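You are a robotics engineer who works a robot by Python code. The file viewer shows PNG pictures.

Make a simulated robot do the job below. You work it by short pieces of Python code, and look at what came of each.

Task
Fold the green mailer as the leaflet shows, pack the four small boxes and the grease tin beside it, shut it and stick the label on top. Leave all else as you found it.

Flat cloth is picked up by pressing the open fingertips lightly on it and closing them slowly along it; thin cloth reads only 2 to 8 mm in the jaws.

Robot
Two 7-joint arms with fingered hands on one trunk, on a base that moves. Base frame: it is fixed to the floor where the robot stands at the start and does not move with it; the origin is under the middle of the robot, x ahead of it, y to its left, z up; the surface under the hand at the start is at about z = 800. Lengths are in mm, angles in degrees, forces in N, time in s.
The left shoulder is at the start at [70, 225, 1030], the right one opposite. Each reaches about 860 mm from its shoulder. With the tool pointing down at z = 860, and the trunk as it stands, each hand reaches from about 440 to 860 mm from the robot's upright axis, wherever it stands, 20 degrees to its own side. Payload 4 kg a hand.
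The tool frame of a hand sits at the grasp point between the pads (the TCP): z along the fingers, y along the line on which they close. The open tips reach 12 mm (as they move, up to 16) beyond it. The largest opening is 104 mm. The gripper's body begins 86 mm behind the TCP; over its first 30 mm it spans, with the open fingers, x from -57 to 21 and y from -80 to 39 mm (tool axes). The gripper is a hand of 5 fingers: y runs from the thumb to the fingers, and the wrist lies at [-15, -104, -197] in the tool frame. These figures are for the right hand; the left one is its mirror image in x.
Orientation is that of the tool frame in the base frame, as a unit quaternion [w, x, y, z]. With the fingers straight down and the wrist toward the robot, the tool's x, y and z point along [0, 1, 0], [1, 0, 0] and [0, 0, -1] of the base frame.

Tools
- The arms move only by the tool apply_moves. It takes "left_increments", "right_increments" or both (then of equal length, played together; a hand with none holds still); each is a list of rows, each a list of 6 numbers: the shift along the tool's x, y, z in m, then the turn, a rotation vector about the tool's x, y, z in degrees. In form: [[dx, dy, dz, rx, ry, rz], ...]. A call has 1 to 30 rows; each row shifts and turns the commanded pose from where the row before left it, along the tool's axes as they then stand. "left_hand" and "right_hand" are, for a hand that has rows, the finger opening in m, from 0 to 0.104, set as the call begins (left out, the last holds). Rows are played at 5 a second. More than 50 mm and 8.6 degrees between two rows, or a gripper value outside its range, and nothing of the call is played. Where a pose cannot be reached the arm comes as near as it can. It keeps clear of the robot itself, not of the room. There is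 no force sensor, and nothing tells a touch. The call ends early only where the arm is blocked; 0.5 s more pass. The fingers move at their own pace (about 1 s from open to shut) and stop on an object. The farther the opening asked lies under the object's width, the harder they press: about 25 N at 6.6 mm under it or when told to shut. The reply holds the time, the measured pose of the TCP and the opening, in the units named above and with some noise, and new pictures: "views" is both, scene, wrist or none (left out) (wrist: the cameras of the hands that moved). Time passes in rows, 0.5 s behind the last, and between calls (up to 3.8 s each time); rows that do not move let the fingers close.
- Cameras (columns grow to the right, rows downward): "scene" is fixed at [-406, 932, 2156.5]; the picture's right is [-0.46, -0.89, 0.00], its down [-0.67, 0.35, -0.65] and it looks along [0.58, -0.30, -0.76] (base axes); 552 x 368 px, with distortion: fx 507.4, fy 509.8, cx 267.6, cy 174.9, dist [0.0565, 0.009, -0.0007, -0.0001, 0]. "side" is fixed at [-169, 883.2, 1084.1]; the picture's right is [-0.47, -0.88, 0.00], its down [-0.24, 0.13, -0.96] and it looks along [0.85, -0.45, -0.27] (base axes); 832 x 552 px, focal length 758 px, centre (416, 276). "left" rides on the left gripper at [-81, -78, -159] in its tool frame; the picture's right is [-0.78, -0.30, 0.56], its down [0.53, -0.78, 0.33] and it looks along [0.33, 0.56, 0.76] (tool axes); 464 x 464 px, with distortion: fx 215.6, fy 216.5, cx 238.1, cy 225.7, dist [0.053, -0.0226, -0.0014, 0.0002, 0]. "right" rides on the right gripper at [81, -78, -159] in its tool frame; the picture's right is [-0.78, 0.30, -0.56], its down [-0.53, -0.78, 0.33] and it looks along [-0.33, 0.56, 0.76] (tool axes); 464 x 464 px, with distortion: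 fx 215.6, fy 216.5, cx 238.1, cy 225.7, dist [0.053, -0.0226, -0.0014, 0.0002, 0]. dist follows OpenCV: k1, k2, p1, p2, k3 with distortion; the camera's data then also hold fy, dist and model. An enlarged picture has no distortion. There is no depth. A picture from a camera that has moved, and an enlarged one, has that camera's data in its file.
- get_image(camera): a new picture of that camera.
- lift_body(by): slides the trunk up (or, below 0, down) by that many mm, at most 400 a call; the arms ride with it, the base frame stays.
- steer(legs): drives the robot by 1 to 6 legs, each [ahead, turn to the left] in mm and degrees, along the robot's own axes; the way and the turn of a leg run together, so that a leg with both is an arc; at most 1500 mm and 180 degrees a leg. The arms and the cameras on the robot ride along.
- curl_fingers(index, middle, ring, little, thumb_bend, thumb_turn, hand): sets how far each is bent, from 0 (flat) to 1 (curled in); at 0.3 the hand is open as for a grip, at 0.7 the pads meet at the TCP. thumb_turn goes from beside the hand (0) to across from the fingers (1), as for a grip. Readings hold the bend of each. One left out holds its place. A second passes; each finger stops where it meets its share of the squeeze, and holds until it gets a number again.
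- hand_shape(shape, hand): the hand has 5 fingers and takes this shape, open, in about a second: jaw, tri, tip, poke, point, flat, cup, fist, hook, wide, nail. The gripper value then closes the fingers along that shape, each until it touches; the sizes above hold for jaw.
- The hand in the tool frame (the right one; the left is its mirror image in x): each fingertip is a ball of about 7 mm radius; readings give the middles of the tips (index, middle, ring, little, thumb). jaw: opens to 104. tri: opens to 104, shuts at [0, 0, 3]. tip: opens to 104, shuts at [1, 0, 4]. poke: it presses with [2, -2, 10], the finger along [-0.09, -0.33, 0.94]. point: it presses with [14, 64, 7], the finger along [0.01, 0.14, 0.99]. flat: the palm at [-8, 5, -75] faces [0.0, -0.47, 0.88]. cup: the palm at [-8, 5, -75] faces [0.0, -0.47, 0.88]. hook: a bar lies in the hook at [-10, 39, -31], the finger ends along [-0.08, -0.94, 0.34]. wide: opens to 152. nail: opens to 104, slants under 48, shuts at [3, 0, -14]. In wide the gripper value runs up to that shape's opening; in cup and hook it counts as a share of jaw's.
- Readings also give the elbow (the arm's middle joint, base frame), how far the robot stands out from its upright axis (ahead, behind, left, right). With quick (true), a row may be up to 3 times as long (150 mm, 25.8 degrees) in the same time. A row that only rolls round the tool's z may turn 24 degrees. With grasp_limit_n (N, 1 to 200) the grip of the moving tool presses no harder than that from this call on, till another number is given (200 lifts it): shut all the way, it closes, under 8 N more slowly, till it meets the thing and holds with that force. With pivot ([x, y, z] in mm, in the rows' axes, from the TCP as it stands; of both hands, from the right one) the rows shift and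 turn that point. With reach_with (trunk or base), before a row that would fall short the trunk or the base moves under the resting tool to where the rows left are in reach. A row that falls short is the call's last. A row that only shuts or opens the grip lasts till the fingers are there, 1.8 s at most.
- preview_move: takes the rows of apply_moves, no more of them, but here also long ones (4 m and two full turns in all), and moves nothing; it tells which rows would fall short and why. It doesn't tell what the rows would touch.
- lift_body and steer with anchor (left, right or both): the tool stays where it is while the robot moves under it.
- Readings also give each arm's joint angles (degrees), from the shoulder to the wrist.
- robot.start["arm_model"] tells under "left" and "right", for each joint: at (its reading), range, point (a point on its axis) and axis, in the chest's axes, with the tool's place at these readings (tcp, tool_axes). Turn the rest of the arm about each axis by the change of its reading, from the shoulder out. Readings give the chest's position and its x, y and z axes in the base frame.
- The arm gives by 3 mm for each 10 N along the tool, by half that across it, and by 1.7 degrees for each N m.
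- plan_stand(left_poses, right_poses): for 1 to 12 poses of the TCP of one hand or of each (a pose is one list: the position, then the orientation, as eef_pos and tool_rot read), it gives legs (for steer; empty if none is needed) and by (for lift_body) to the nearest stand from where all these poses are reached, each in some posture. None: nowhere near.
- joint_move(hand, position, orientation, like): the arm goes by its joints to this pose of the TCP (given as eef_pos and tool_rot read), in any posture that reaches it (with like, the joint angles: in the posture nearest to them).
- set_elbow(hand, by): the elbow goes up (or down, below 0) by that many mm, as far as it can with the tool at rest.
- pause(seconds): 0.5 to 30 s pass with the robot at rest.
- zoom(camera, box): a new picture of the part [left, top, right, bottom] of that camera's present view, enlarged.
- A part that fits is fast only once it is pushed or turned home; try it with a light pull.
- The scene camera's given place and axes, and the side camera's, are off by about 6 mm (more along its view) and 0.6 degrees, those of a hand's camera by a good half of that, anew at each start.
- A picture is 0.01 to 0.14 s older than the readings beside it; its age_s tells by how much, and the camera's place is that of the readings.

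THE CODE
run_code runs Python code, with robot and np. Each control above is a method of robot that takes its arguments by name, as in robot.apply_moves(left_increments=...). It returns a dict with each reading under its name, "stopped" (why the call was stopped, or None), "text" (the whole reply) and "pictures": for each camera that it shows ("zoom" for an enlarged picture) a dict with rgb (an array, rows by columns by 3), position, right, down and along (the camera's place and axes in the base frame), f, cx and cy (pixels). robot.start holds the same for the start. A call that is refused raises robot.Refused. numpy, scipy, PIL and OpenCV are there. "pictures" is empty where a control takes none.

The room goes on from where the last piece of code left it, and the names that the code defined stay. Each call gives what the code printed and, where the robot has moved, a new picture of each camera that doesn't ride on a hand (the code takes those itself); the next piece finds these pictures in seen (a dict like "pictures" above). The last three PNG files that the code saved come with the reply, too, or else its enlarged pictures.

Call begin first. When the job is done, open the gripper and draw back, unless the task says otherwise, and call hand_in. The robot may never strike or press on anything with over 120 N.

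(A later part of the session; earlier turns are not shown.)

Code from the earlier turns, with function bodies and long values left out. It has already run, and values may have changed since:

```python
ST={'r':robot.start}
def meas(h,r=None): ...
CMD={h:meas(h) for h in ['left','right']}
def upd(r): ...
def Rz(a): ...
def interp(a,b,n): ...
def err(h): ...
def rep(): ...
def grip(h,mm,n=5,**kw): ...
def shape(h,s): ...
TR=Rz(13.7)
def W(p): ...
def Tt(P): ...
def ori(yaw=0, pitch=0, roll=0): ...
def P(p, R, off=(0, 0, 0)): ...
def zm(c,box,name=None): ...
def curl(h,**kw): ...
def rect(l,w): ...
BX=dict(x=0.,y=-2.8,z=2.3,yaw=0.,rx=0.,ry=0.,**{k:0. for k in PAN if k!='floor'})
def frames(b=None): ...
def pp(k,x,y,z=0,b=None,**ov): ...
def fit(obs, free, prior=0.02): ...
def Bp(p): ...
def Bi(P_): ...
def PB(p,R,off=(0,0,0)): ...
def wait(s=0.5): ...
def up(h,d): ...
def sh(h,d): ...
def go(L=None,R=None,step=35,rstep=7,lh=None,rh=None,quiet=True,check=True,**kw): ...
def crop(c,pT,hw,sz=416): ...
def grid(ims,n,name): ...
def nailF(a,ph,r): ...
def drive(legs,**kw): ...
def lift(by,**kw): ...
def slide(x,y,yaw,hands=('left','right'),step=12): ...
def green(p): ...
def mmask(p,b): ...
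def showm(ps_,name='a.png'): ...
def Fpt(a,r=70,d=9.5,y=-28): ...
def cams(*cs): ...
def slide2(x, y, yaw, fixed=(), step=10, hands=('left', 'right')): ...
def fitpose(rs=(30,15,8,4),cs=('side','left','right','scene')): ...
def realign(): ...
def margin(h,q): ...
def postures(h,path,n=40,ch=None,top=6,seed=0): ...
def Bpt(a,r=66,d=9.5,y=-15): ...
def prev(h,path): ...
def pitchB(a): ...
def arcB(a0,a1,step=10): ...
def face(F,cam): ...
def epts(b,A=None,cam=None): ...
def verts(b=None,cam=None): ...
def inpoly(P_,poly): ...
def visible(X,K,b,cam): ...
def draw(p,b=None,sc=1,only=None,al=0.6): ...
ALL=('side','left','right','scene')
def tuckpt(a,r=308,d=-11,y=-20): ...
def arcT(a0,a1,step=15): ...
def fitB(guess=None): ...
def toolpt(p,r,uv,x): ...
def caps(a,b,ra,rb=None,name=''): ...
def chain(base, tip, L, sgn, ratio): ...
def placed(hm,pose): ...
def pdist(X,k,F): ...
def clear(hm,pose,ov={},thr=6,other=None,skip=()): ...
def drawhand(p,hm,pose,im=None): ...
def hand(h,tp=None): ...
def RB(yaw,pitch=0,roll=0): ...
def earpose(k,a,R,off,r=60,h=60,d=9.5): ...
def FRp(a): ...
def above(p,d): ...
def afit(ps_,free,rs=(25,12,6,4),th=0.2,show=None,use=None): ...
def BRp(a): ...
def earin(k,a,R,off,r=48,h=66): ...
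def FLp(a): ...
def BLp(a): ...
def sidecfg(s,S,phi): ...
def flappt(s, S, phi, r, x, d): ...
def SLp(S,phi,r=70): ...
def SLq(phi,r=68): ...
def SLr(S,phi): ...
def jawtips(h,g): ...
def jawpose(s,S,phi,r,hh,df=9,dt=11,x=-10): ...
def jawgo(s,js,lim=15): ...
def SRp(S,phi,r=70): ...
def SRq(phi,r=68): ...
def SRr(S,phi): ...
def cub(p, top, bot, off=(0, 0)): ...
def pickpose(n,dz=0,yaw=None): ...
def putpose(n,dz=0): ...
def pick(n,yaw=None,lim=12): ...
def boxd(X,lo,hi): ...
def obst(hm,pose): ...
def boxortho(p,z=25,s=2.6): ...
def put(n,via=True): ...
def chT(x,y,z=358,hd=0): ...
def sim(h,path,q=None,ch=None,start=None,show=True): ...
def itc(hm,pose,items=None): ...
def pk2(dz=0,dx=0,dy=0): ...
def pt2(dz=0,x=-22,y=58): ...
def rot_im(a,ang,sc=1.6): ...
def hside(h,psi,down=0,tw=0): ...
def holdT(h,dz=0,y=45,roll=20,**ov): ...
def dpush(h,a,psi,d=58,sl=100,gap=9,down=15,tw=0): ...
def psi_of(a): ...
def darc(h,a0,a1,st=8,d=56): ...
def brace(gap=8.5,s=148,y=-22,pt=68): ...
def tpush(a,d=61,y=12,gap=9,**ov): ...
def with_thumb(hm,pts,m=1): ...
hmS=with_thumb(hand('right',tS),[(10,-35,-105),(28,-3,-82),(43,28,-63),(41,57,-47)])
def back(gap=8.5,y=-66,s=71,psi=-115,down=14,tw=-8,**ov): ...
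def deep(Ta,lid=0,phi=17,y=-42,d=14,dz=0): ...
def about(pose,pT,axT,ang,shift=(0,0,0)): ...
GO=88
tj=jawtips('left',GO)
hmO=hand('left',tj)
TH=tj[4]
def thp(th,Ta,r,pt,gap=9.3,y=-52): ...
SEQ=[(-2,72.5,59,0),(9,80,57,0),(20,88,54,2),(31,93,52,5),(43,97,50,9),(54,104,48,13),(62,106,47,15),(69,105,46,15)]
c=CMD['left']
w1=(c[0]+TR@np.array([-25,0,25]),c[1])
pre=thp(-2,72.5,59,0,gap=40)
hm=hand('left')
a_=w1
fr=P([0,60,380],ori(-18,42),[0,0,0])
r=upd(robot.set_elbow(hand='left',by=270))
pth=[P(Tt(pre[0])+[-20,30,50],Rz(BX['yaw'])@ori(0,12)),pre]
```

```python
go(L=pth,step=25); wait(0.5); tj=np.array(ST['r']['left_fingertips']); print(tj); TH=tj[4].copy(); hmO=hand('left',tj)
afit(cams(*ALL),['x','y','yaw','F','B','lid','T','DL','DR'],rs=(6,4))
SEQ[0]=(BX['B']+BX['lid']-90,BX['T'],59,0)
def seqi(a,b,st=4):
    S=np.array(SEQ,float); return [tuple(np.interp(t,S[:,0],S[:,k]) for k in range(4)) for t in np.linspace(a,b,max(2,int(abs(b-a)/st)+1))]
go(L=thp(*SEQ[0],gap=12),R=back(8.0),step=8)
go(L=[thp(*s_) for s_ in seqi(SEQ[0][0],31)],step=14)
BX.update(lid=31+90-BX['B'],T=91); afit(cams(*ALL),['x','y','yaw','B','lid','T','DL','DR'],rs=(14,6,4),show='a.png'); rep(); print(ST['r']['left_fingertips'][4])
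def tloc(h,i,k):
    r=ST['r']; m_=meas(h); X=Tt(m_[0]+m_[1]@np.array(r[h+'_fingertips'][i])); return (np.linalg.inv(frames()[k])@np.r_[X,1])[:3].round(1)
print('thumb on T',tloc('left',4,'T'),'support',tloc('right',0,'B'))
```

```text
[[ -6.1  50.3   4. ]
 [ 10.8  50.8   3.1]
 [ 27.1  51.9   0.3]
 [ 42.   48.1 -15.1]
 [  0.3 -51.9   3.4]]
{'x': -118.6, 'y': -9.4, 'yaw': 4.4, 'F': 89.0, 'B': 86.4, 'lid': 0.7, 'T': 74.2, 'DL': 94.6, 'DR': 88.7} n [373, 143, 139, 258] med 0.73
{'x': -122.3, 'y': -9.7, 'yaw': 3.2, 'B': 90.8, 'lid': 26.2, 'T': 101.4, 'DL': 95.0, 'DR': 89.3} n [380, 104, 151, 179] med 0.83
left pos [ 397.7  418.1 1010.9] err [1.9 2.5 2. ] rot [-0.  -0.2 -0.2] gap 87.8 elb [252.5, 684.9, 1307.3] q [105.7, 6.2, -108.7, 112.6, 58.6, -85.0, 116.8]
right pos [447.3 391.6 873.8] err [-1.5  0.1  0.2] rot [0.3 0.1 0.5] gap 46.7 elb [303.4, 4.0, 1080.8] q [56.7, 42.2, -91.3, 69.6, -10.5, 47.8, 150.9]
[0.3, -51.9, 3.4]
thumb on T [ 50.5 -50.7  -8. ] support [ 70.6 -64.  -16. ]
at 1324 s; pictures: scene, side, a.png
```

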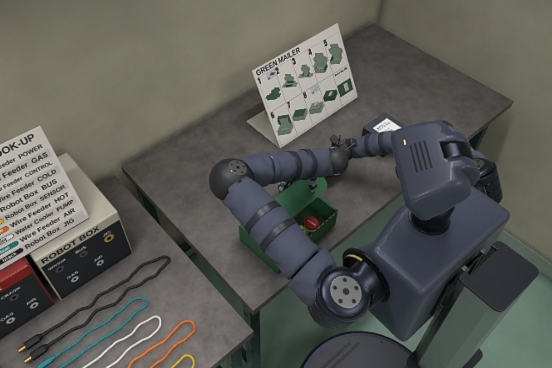

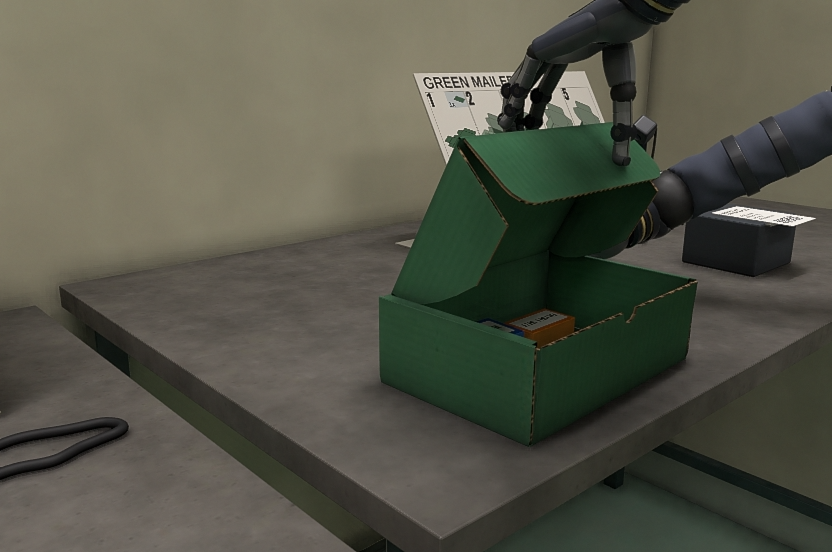

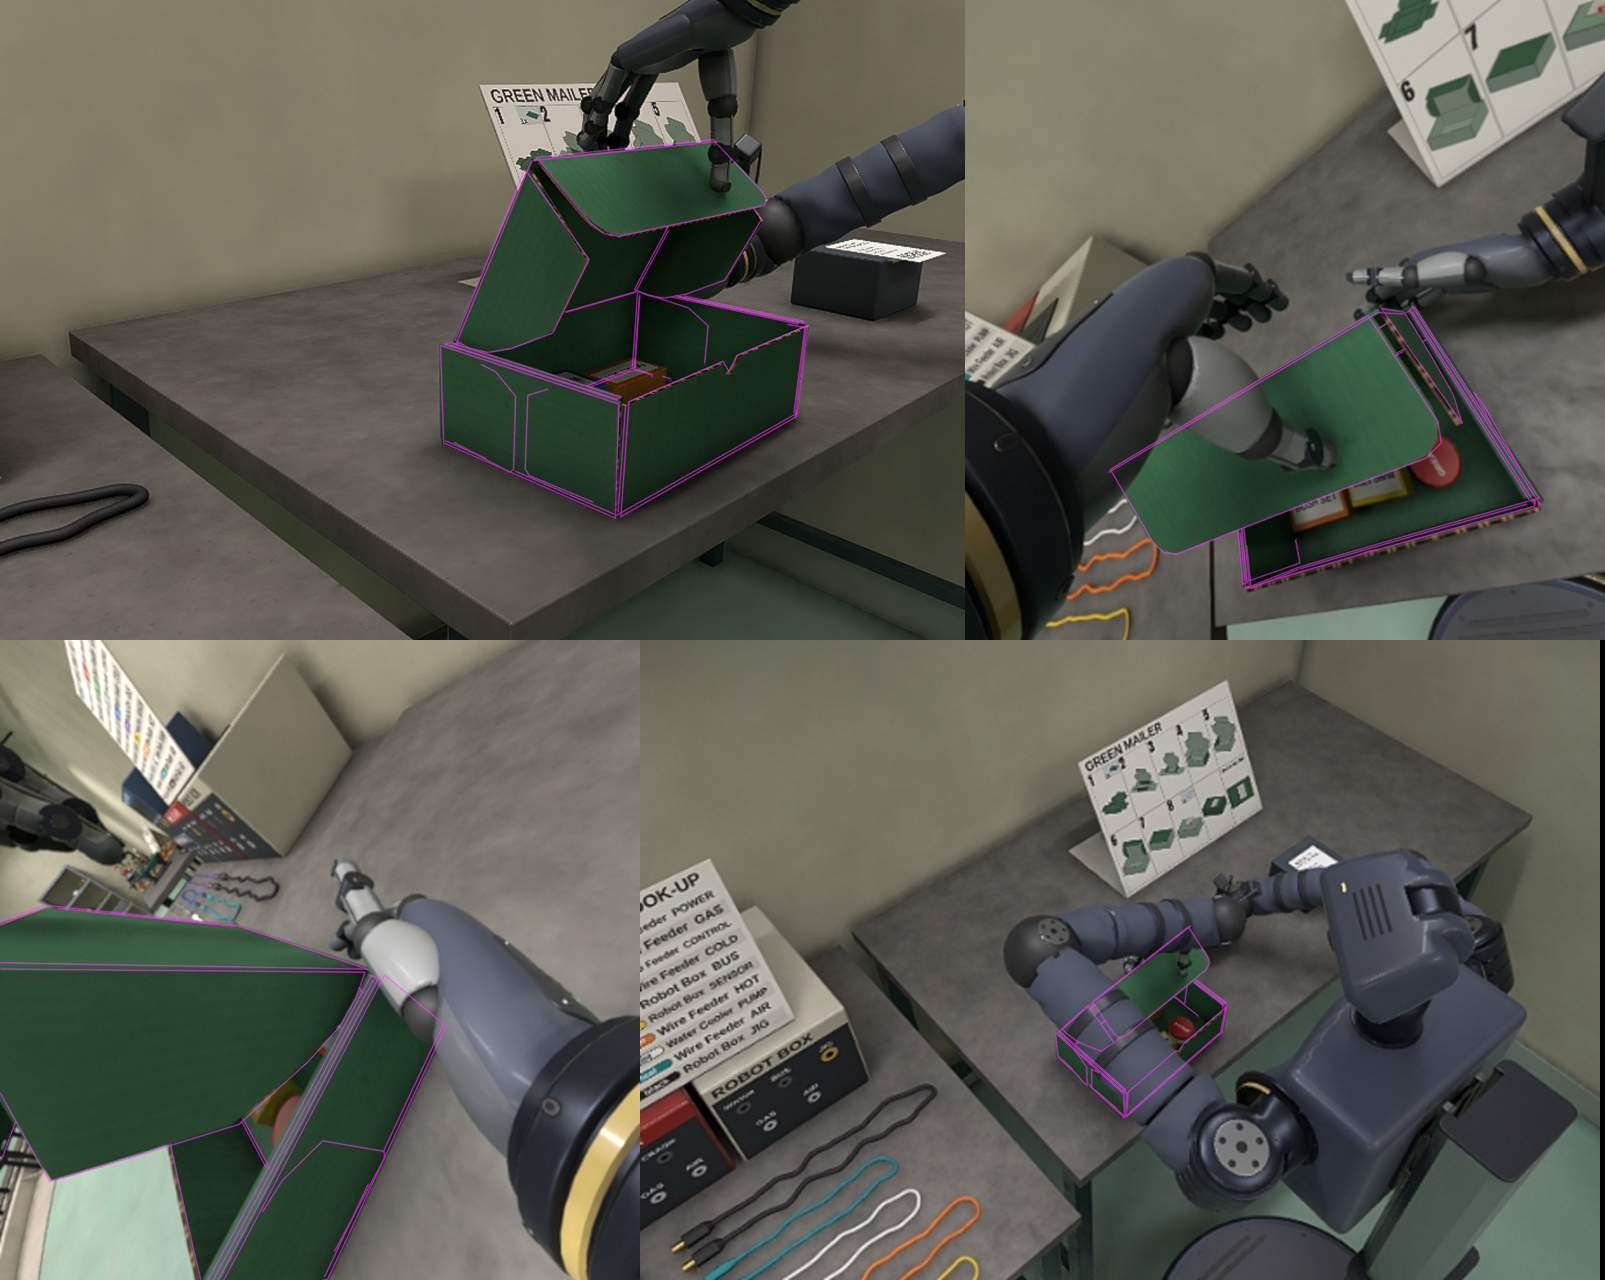

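```python
print(Tt(CMD['left'][0]),Tt(thp(27,101.4,50.5,5,gap=8)[0]))
SEQ=[(27,101.4,50.5,5),(43,102,48.5,9),(54,105,47,13),(62,106,46,15),(69,105,45,15)]
go(R=back(8.5),step=5)
go(L=[thp(*s_,gap=7.5) for s_ in seqi(30,53)],step=14)
BX.update(lid=53+90-BX['B'],T=104); afit(cams(*ALL),['x','y','yaw','F','B','lid','T','DL','DR'],rs=(12,6,4),show='a.png'); rep()
print('thumb on T',tloc('left',4,'T'),'support',tloc('right',0,'B'),'tip',Bi(W(pp('T',76.6,0,-1.5))),'F top',Bi(W(pp('F',82.3,30,1.5))))
```

```text
[-106.7  -60.9  208.9] [-103.9  -61.1  210.8]
{'x': -122.3, 'y': -10.0, 'yaw': 2.6, 'F': 88.0, 'B': 92.6, 'lid': 48.5, 'T': 109.7, 'DL': 93.3, 'DR': 89.7} n [322, 192, 185, 142] med 0.88
left pos [364.9 407.2 955.8] err [3.  2.3 1.3] rot [ 0.1  0.2 -0.3] gap 87.9 elb [267.0, 645.9, 1274.0] q [100.4, -0.7, -116.7, 118.0, 45.9, -91.8, 130.8]
right pos [437.8 386.8 875.2] err [-1.2 -0.5  0.8] rot [ 0.2 -0.  -0.4] gap 47.2 elb [296.7, -10.9, 1085.1] q [55.6, 45.2, -90.9, 74.7, -10.0, 44.1, 150.2]
thumb on T [ 47.4 -49.6  -7.1] support [ 72.1 -64.9 -10.6] tip [-73.7   0.  112.9] F top [-85.6 -30.   83.2]
at 1326 s; pictures: scene, side, a.png
```

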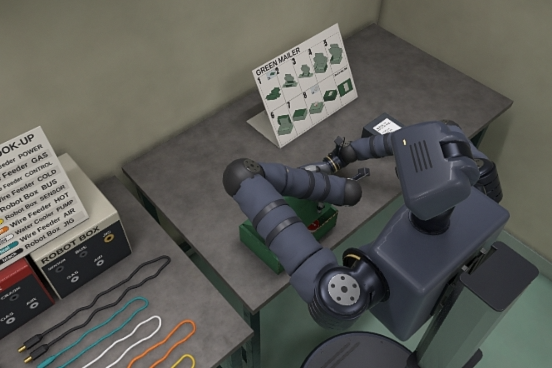

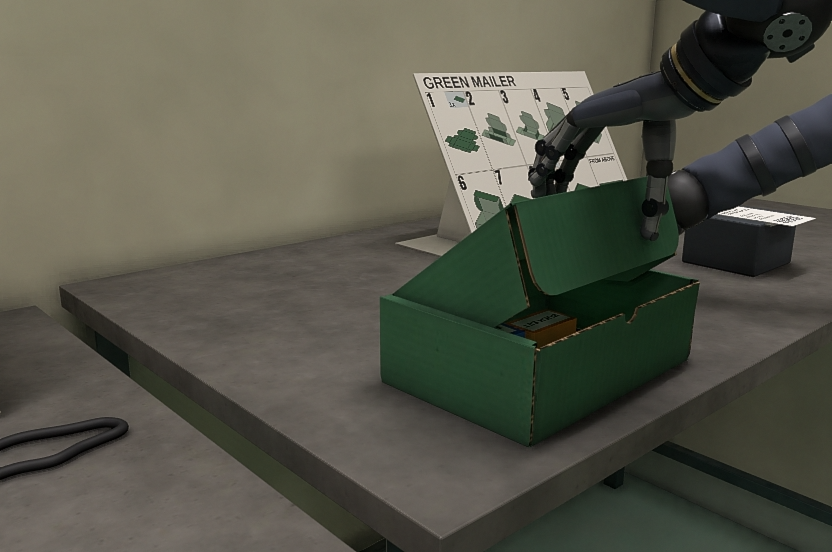

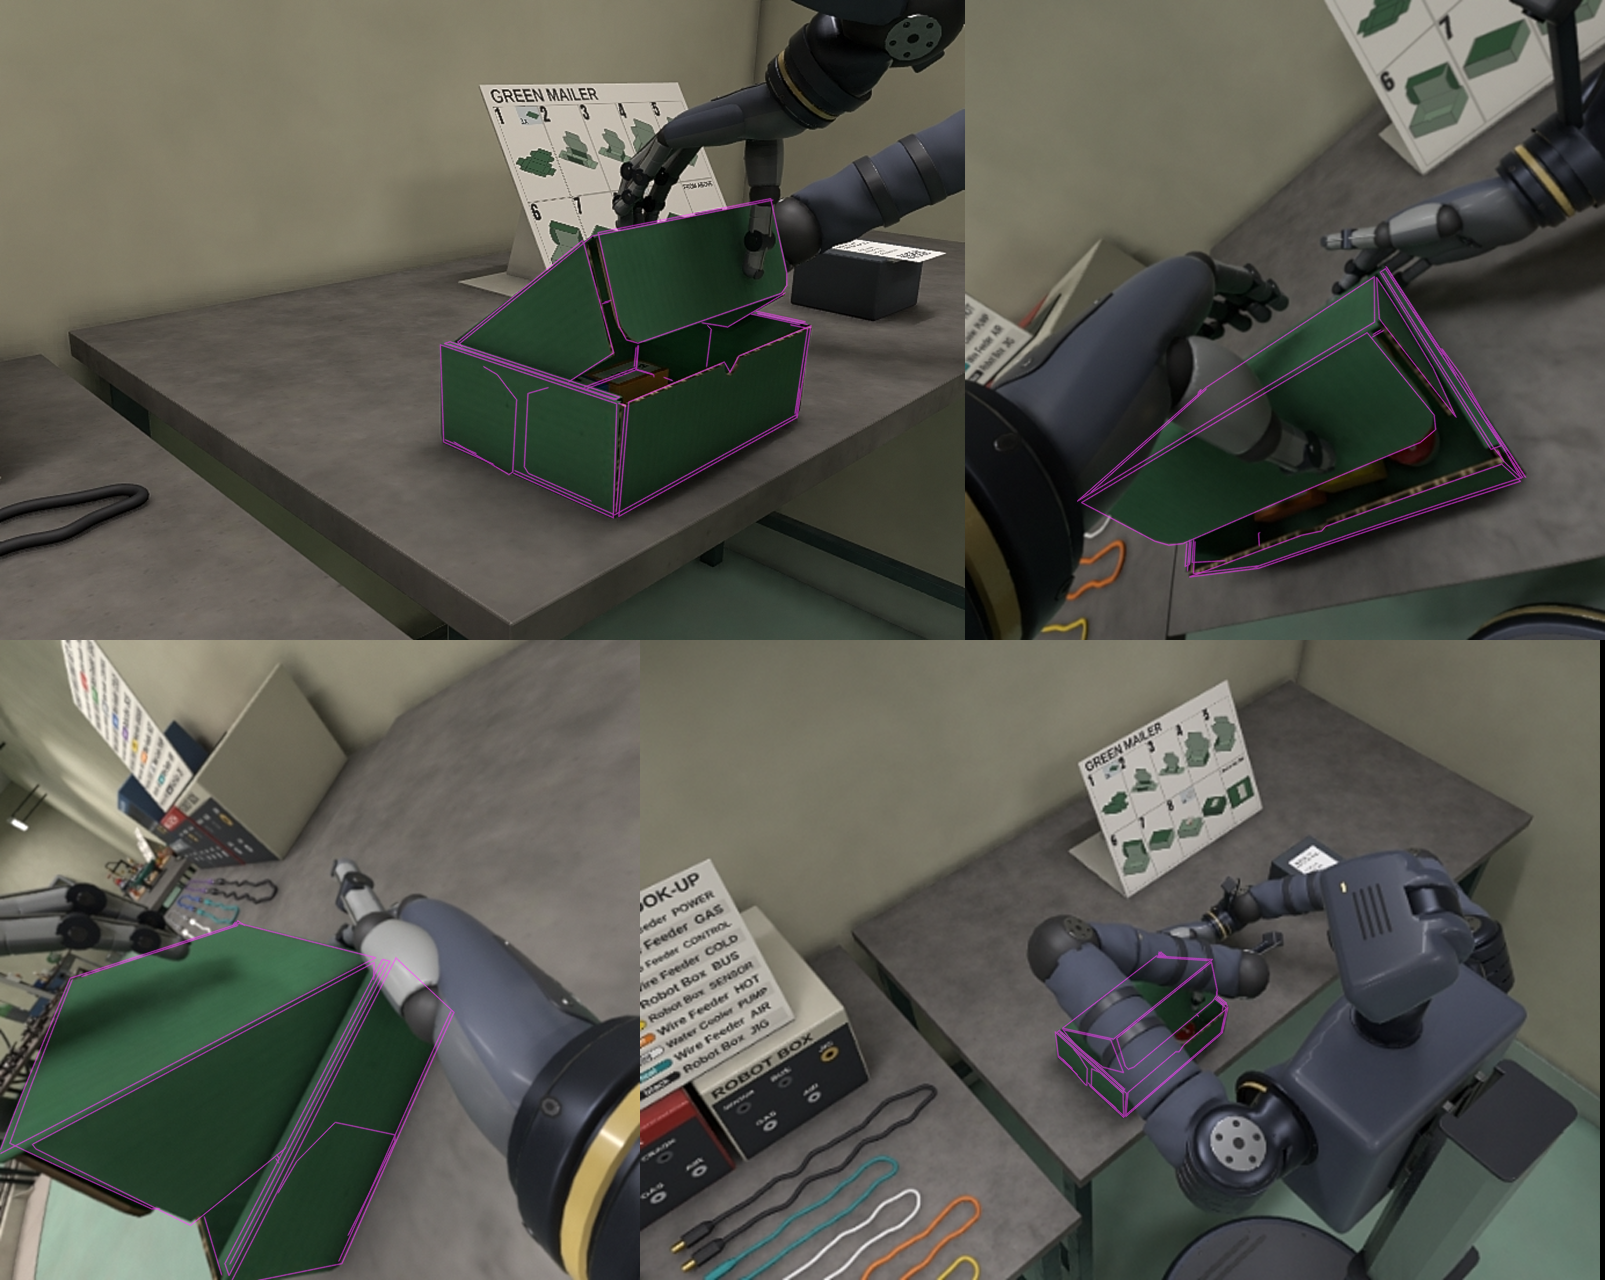

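```python
SEQ=[(51,109.7,47.4,13),(62,108.5,46,15),(69,107,44,15)]
for th,Ta,r_,pt in seqi(62,69,3):
    ov={'T':Ta,'lid':th+90-BX['B']}
    print(round(th),'tip',Bi(W(pp('T',76.6,0,-1.5,**ov))).round()[[0,2]],clear(hmO,thp(th,Ta,r_,pt,gap=7.1),ov,thr=7,other=(hmS,CMD['right'])))
e=err('left')[0]
go(L=[(p_[0]-0.6*e,p_[1]) for p_ in [thp(*s_,gap=7.1,y=-50) for s_ in seqi(54,67.5,3)]],step=12)
BX.update(lid=67+90-BX['B'],T=107); afit(cams(*ALL),['x','y','yaw','F','B','lid','T'],rs=(10,6,4),show='a.png'); rep()
print('thumb on T',tloc('left',4,'T'),'index',tloc('left',0,'lid'),'support',tloc('right',0,'B'),'tip',Bi(W(pp('T',76.6,0,-1.5))),'F top',Bi(W(pp('F',82.3,30,1.5))))
```

```text
62 tip [-78.  84.] lid:thumb1:5 lid:thumb2:4 T:thumb1:5 T:thumb2:-0 T:thumb3:-2
66 tip [-79.  74.] lid:thumb1:3 lid:thumb2:1 T:thumb1:3 T:thumb2:-1 T:thumb3:-2
69 tip [-79.  64.] F:thumb3:5 lid:index3:7 lid:thumb1:2 lid:thumb2:-1 T:thumb1:2 T:thumb2:-2 T:thumb3:-2
{'x': -122.7, 'y': -9.9, 'yaw': 2.7, 'F': 88.1, 'B': 91.6, 'lid': 64.2, 'T': 109.3} n [247, 180, 175, 123] med 0.87
left pos [352.3 403.1 919.1] err [3.  0.7 2.2] rot [-0.  -0.2 -0.3] gap 88.0 elb [274.1, 646.5, 1217.0] q [91.1, -1.3, -118.2, 117.7, 36.0, -98.2, 131.5]
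right pos [436.3 387.1 875.3] err [-2.7 -0.2  0.9] rot [0.2 0.  0.1] gap 45.5 elb [294.3, -9.5, 1083.0] q [55.9, 45.4, -91.1, 75.3, -10.0, 43.9, 150.5]
thumb on T [ 46.6 -51.8  -8.7] index [ 77.4 -57.8 -16.3] support [ 71.9 -64.6 -11.5] tip [-75.8  -0.   72.9] F top [-85.4 -30.   83.2]
at 1328 s; pictures: scene, side, a.png
```

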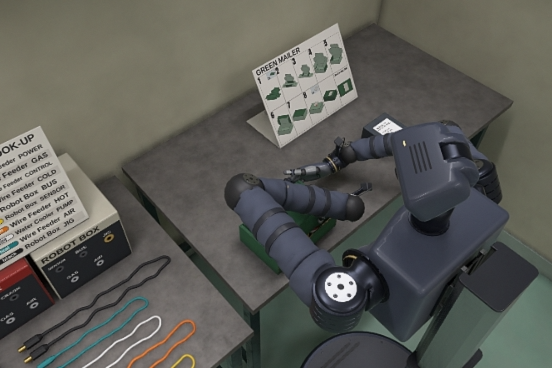

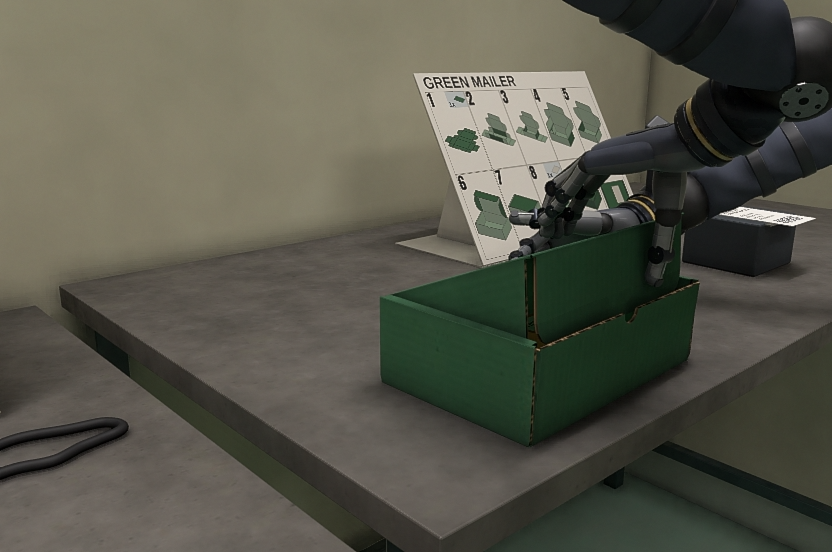

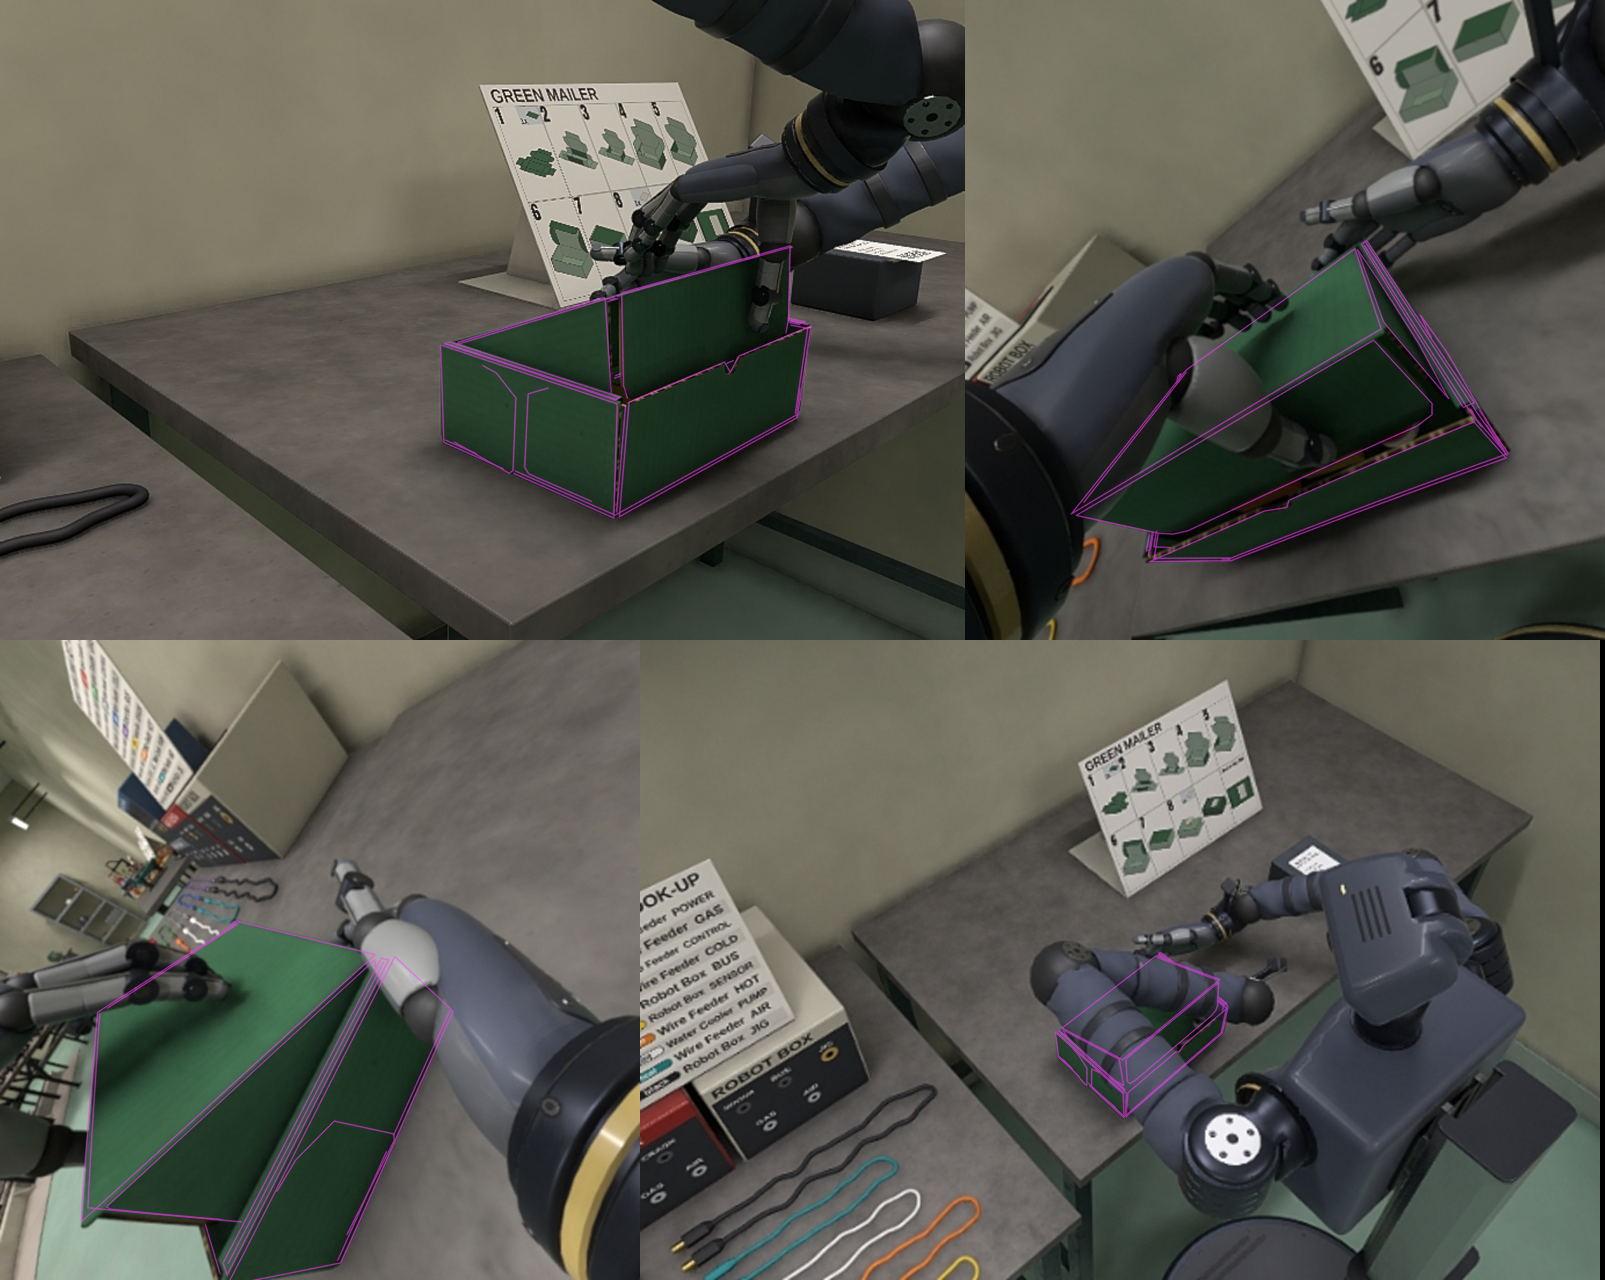

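```python
e=err('left')[0]; ov={'T':107.5,'lid':69.5+90-BX['B']}
for pt in (15,13,11,10):
    ps_=thp(69.5,107.5,45,pt,gap=8.7,y=-51); X=Tt(ps_[0]+ps_[1]@tj[1]); g_=(np.linalg.inv(frames(dict(BX,**ov))['lid'])@np.r_[X,1])[:3].round(1)
    print(pt,g_,clear(hmO,ps_,ov,thr=6))
    if g_[2]>-9.0: break
go(L=[(p_[0]-0.7*e,p_[1]) for p_ in [thp(67.7,108.4,45.8,(15+pt)/2,gap=8.7,y=-51),ps_]],step=6)
curl('left',thumb_bend=0.14); print(ST['r']['left_fingertips'])
BX.update(lid=69+90-BX['B'],T=103); afit(cams(*ALL),['x','y','yaw','F','B','lid','T'],rs=(8,4),show='a.png')
print('middle',tloc('left',1,'lid'),'thumb/F',tloc('left',4,'F'),'tip',Bi(W(pp('T',76.6,0,-1.5))),'F top',Bi(W(pp('F',82.3,30,1.5))))
```

```text
15 [ 75.3 -40.5 -14.3] F:thumb3:3 lid:index3:5 lid:middle3:6 lid:thumb1:2 lid:thumb2:0 T:thumb1:2 T:thumb2:-1 T:thumb3:-1
13 [ 73.3 -40.5 -11.4] F:thumb3:3 lid:index3:2 lid:middle3:3 lid:ring3:6 lid:thumb1:1 lid:thumb2:-1 T:thumb1:1 T:thumb2:-2 T:thumb3:-1
11 [ 71.4 -40.5  -8.4] F:thumb3:3 lid:index3:-1 lid:middle3:-0 lid:ring3:3 lid:thumb1:-1 lid:thumb2:-3 T:thumb1:-1 T:thumb2:-3 T:thumb3:-2
[[-6.1, 50.3, 4.0], [10.8, 50.8, 3.1], [27.1, 51.9, 0.3], [42.0, 48.1, -15.1], [2.5, -73.1, -5.5]]
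{'x': -124.4, 'y': -10.0, 'yaw': 1.8, 'F': 88.1, 'B': 91.6, 'lid': 65.0, 'T': 101.2} n [255, 181, 132, 124] med 0.77
middle [ 64.7 -38.2  -7.9] thumb/F [ 98.4  48.2 -10. ] tip [-86.3   0.   72.5] F top [-85.4 -30.   83.2]
at 1330 s; pictures: scene, side, a.png
```

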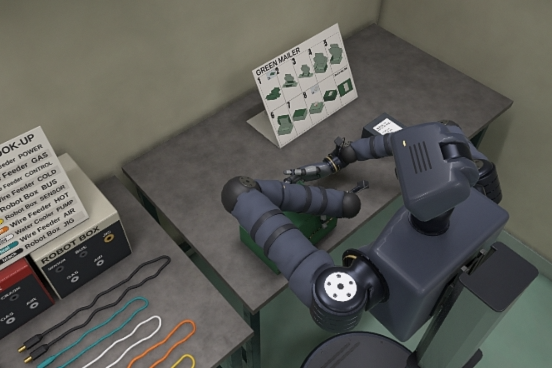

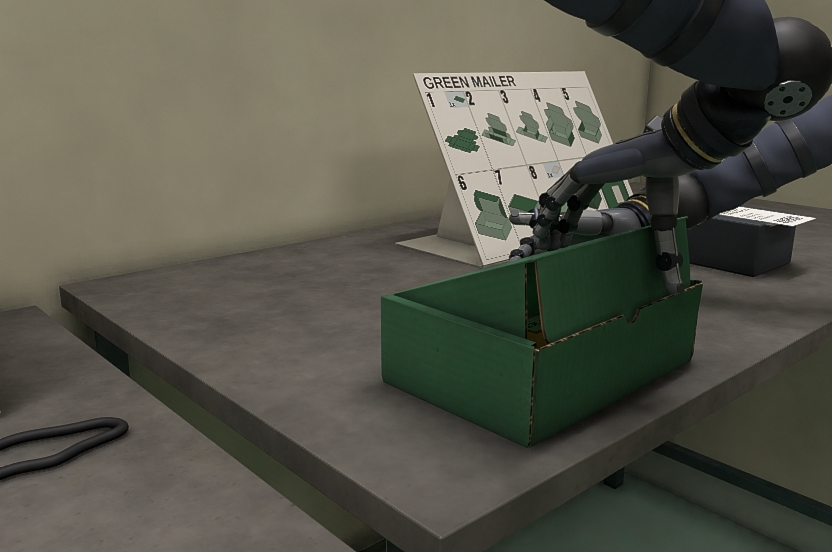

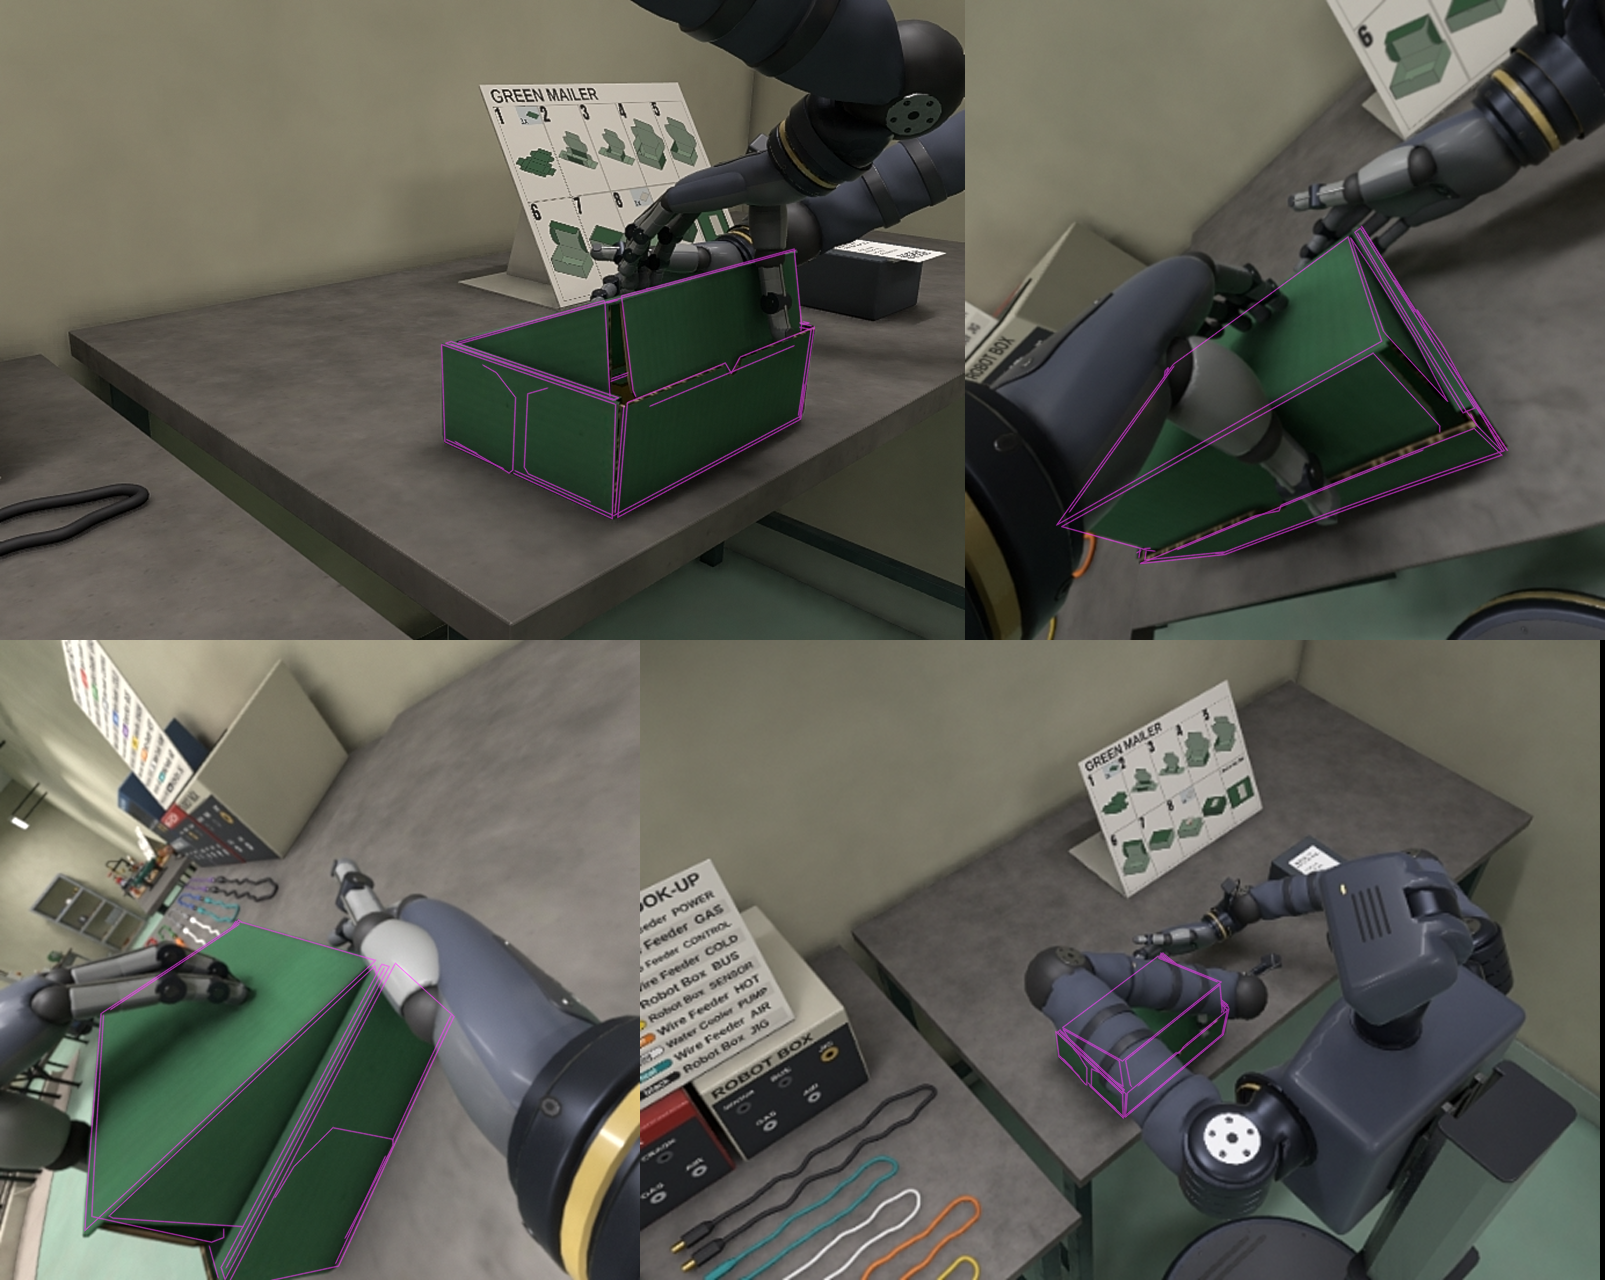

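```python
curl('left',thumb_bend=0.06); tl=np.array(ST['r']['left_fingertips']); hmL=hand('left',tl); print(tl[4])
def lidp(th,s=66,pt=11,gap=7.9,y=-38.2): return P(pp('lid',s,y,-gap,lid=th+90-BX['B']),Rz(BX['yaw'])@ori(0,pt),tl[1])
for th in (70,78,90): print(th,clear(hmL,lidp(th),{'lid':th+90-BX['B'],'T':180-th-(th<85)*10},thr=7,other=(hmS,CMD['right'])))
e=meas('left')[0]-CMD['left'][0]; print(e, lidp(66.6,64.7)[0]-CMD['left'][0])
go(L=[(p_[0]-0.7*e,p_[1]) for p_ in [lidp(th,s=65+(th-67)*0.1) for th in (70,74,78,82,86)]],step=3)
BX.update(lid=85+90-BX['B'],T=93); afit(cams(*ALL),['x','y','yaw','F','B','lid'],rs=(10,6,4),show='a.png'); rep()
print('middle',tloc('left',1,'lid'),'thumb/F',tloc('left',4,'F'),'support',tloc('right',0,'B'))
```

```text
[  2.7 -75.5  -6.8]
70 lid:index3:-2 lid:middle3:-1 lid:ring3:2
78 lid:index3:-2 lid:middle3:-1 lid:ring3:2
90 lid:index3:-2 lid:middle3:-1 lid:ring3:2
[6.8 3.8 1.4] [6.4 4.5 1.6]
{'x': -125.2, 'y': -9.3, 'yaw': 2.0, 'F': 87.5, 'B': 90.0, 'lid': 83.8} n [285, 175, 208, 131] med 0.9
left pos [346.5 403.1 887.2] err [5.1 1.5 0.4] rot [-0.1 -0.8 -0.1] gap 113.6 elb [272.1, 651.4, 1196.5] q [87.6, -0.5, -119.8, 115.8, 34.4, -94.9, 130.6]
right pos [436.8 386.7 875.2] err [-2.2 -0.6  0.8] rot [ 0.2 -0.  -0.1] gap 47.2 elb [292.7, -10.5, 1081.4] q [55.9, 45.4, -91.1, 75.1, -10.0, 44.0, 150.5]
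middle [ 65.3 -38.6  -5.1] thumb/F [ 78.6  47.7 -21.9] support [ 72.2 -66.   -9.1]
at 1333 s; pictures: scene, side, a.png
```

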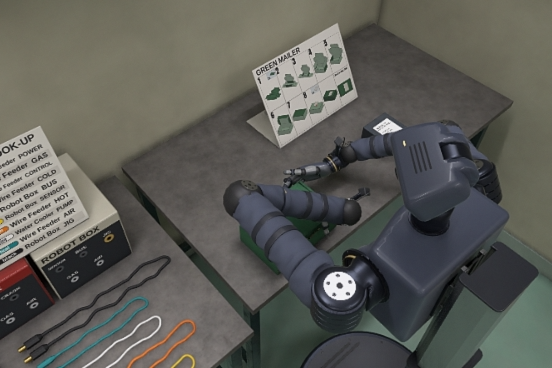

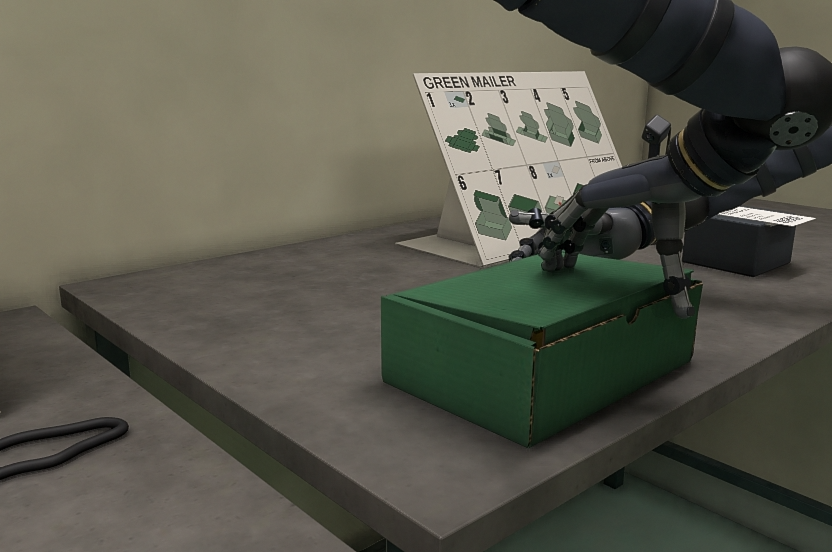

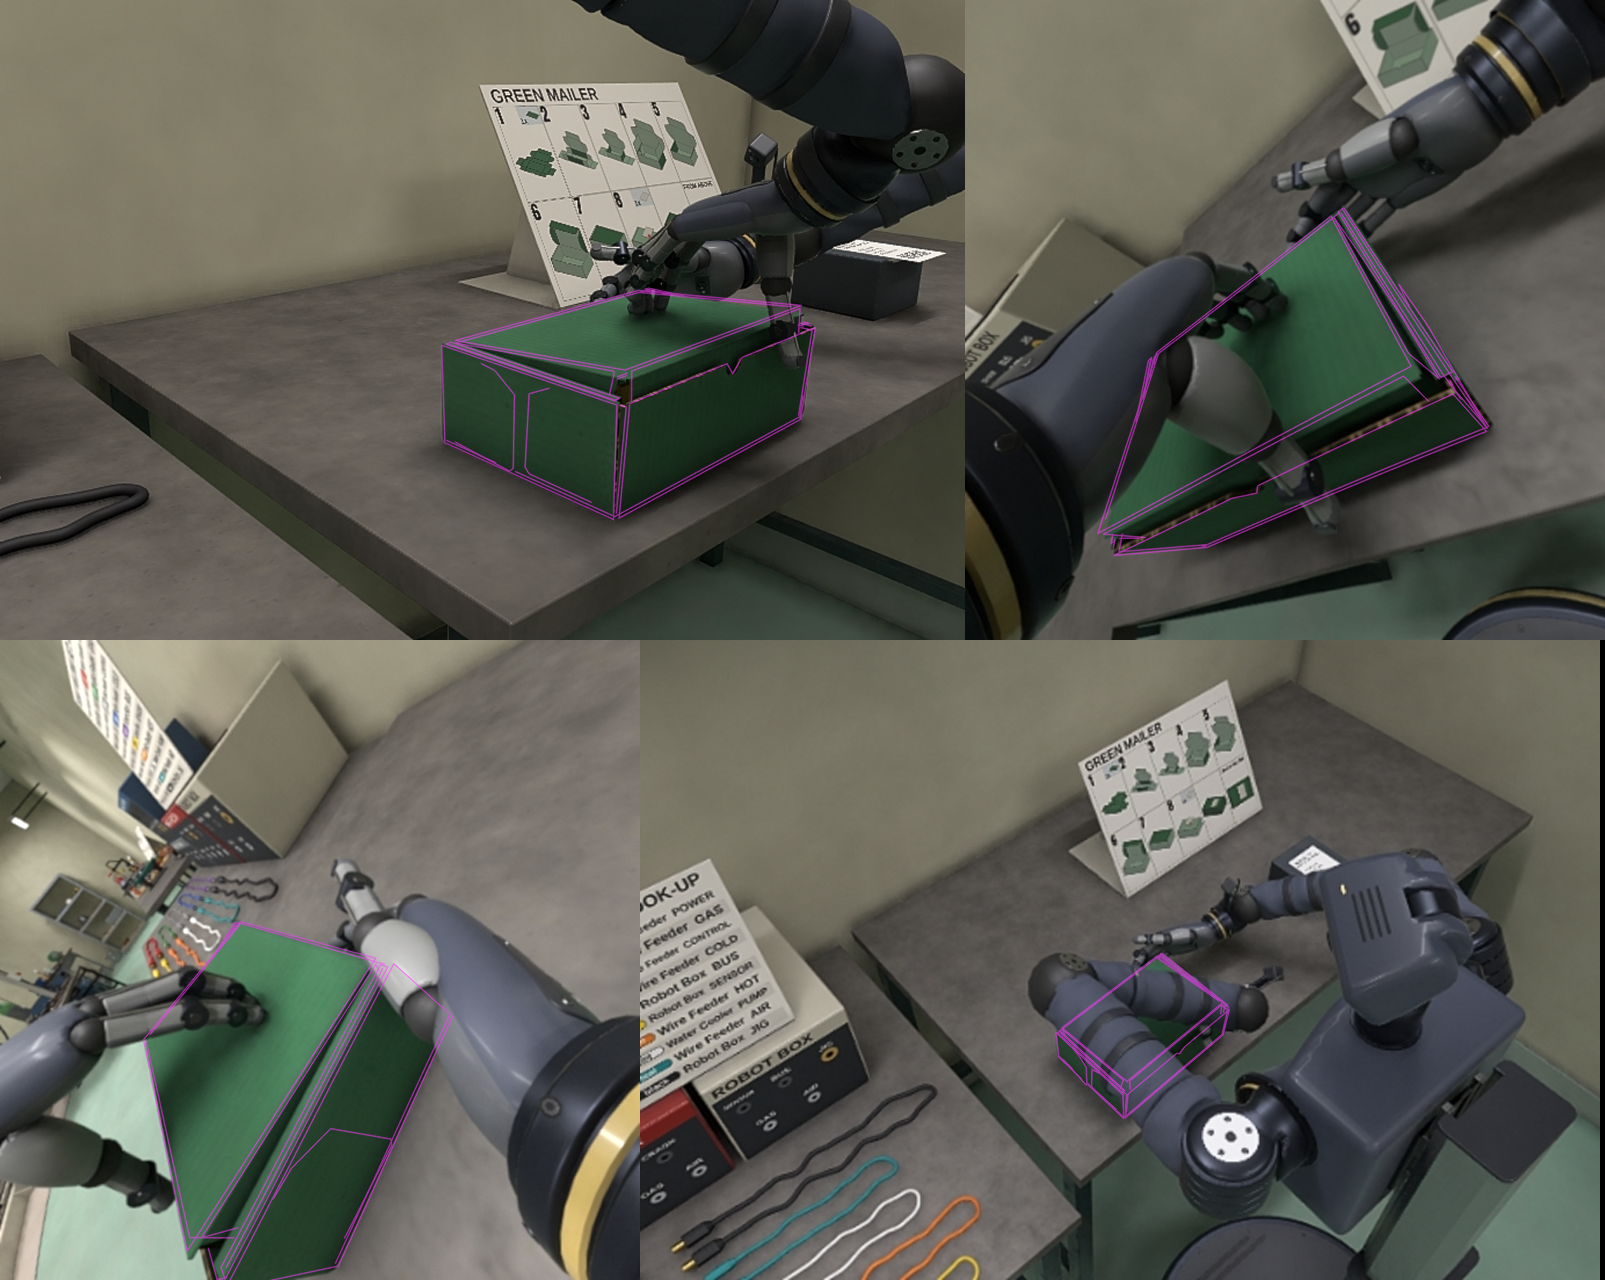

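```python
go(L=up('left',-5.5),step=1.5); wait(0.5); print(err('left'),ST['r']['left_fingertips'][:2])
BX.update(lid=89.5,T=90); afit(cams(*ALL),['x','y','yaw','F','B','lid'],rs=(6,4),show='a.png')
z=zm('side',[360,230,720,470],'b.png'); print(tloc('left',1,'lid'),tloc('left',4,'F'))
```

```text
(array([4.6, 3.9, 0.7]), array([-0.1, -0.6, -0.2])) [[-6.0, 51.5, 3.4], [11.6, 53.9, 3.9]]
{'x': -124.6, 'y': -9.3, 'yaw': 2.0, 'F': 87.6, 'B': 89.9, 'lid': 88.6} n [313, 174, 187, 134] med 0.96
[ 65.3 -37.2  -5.4] [ 73.6  45.2 -22.6]
at 1335 s; pictures: scene, side, a.png, b.png
```

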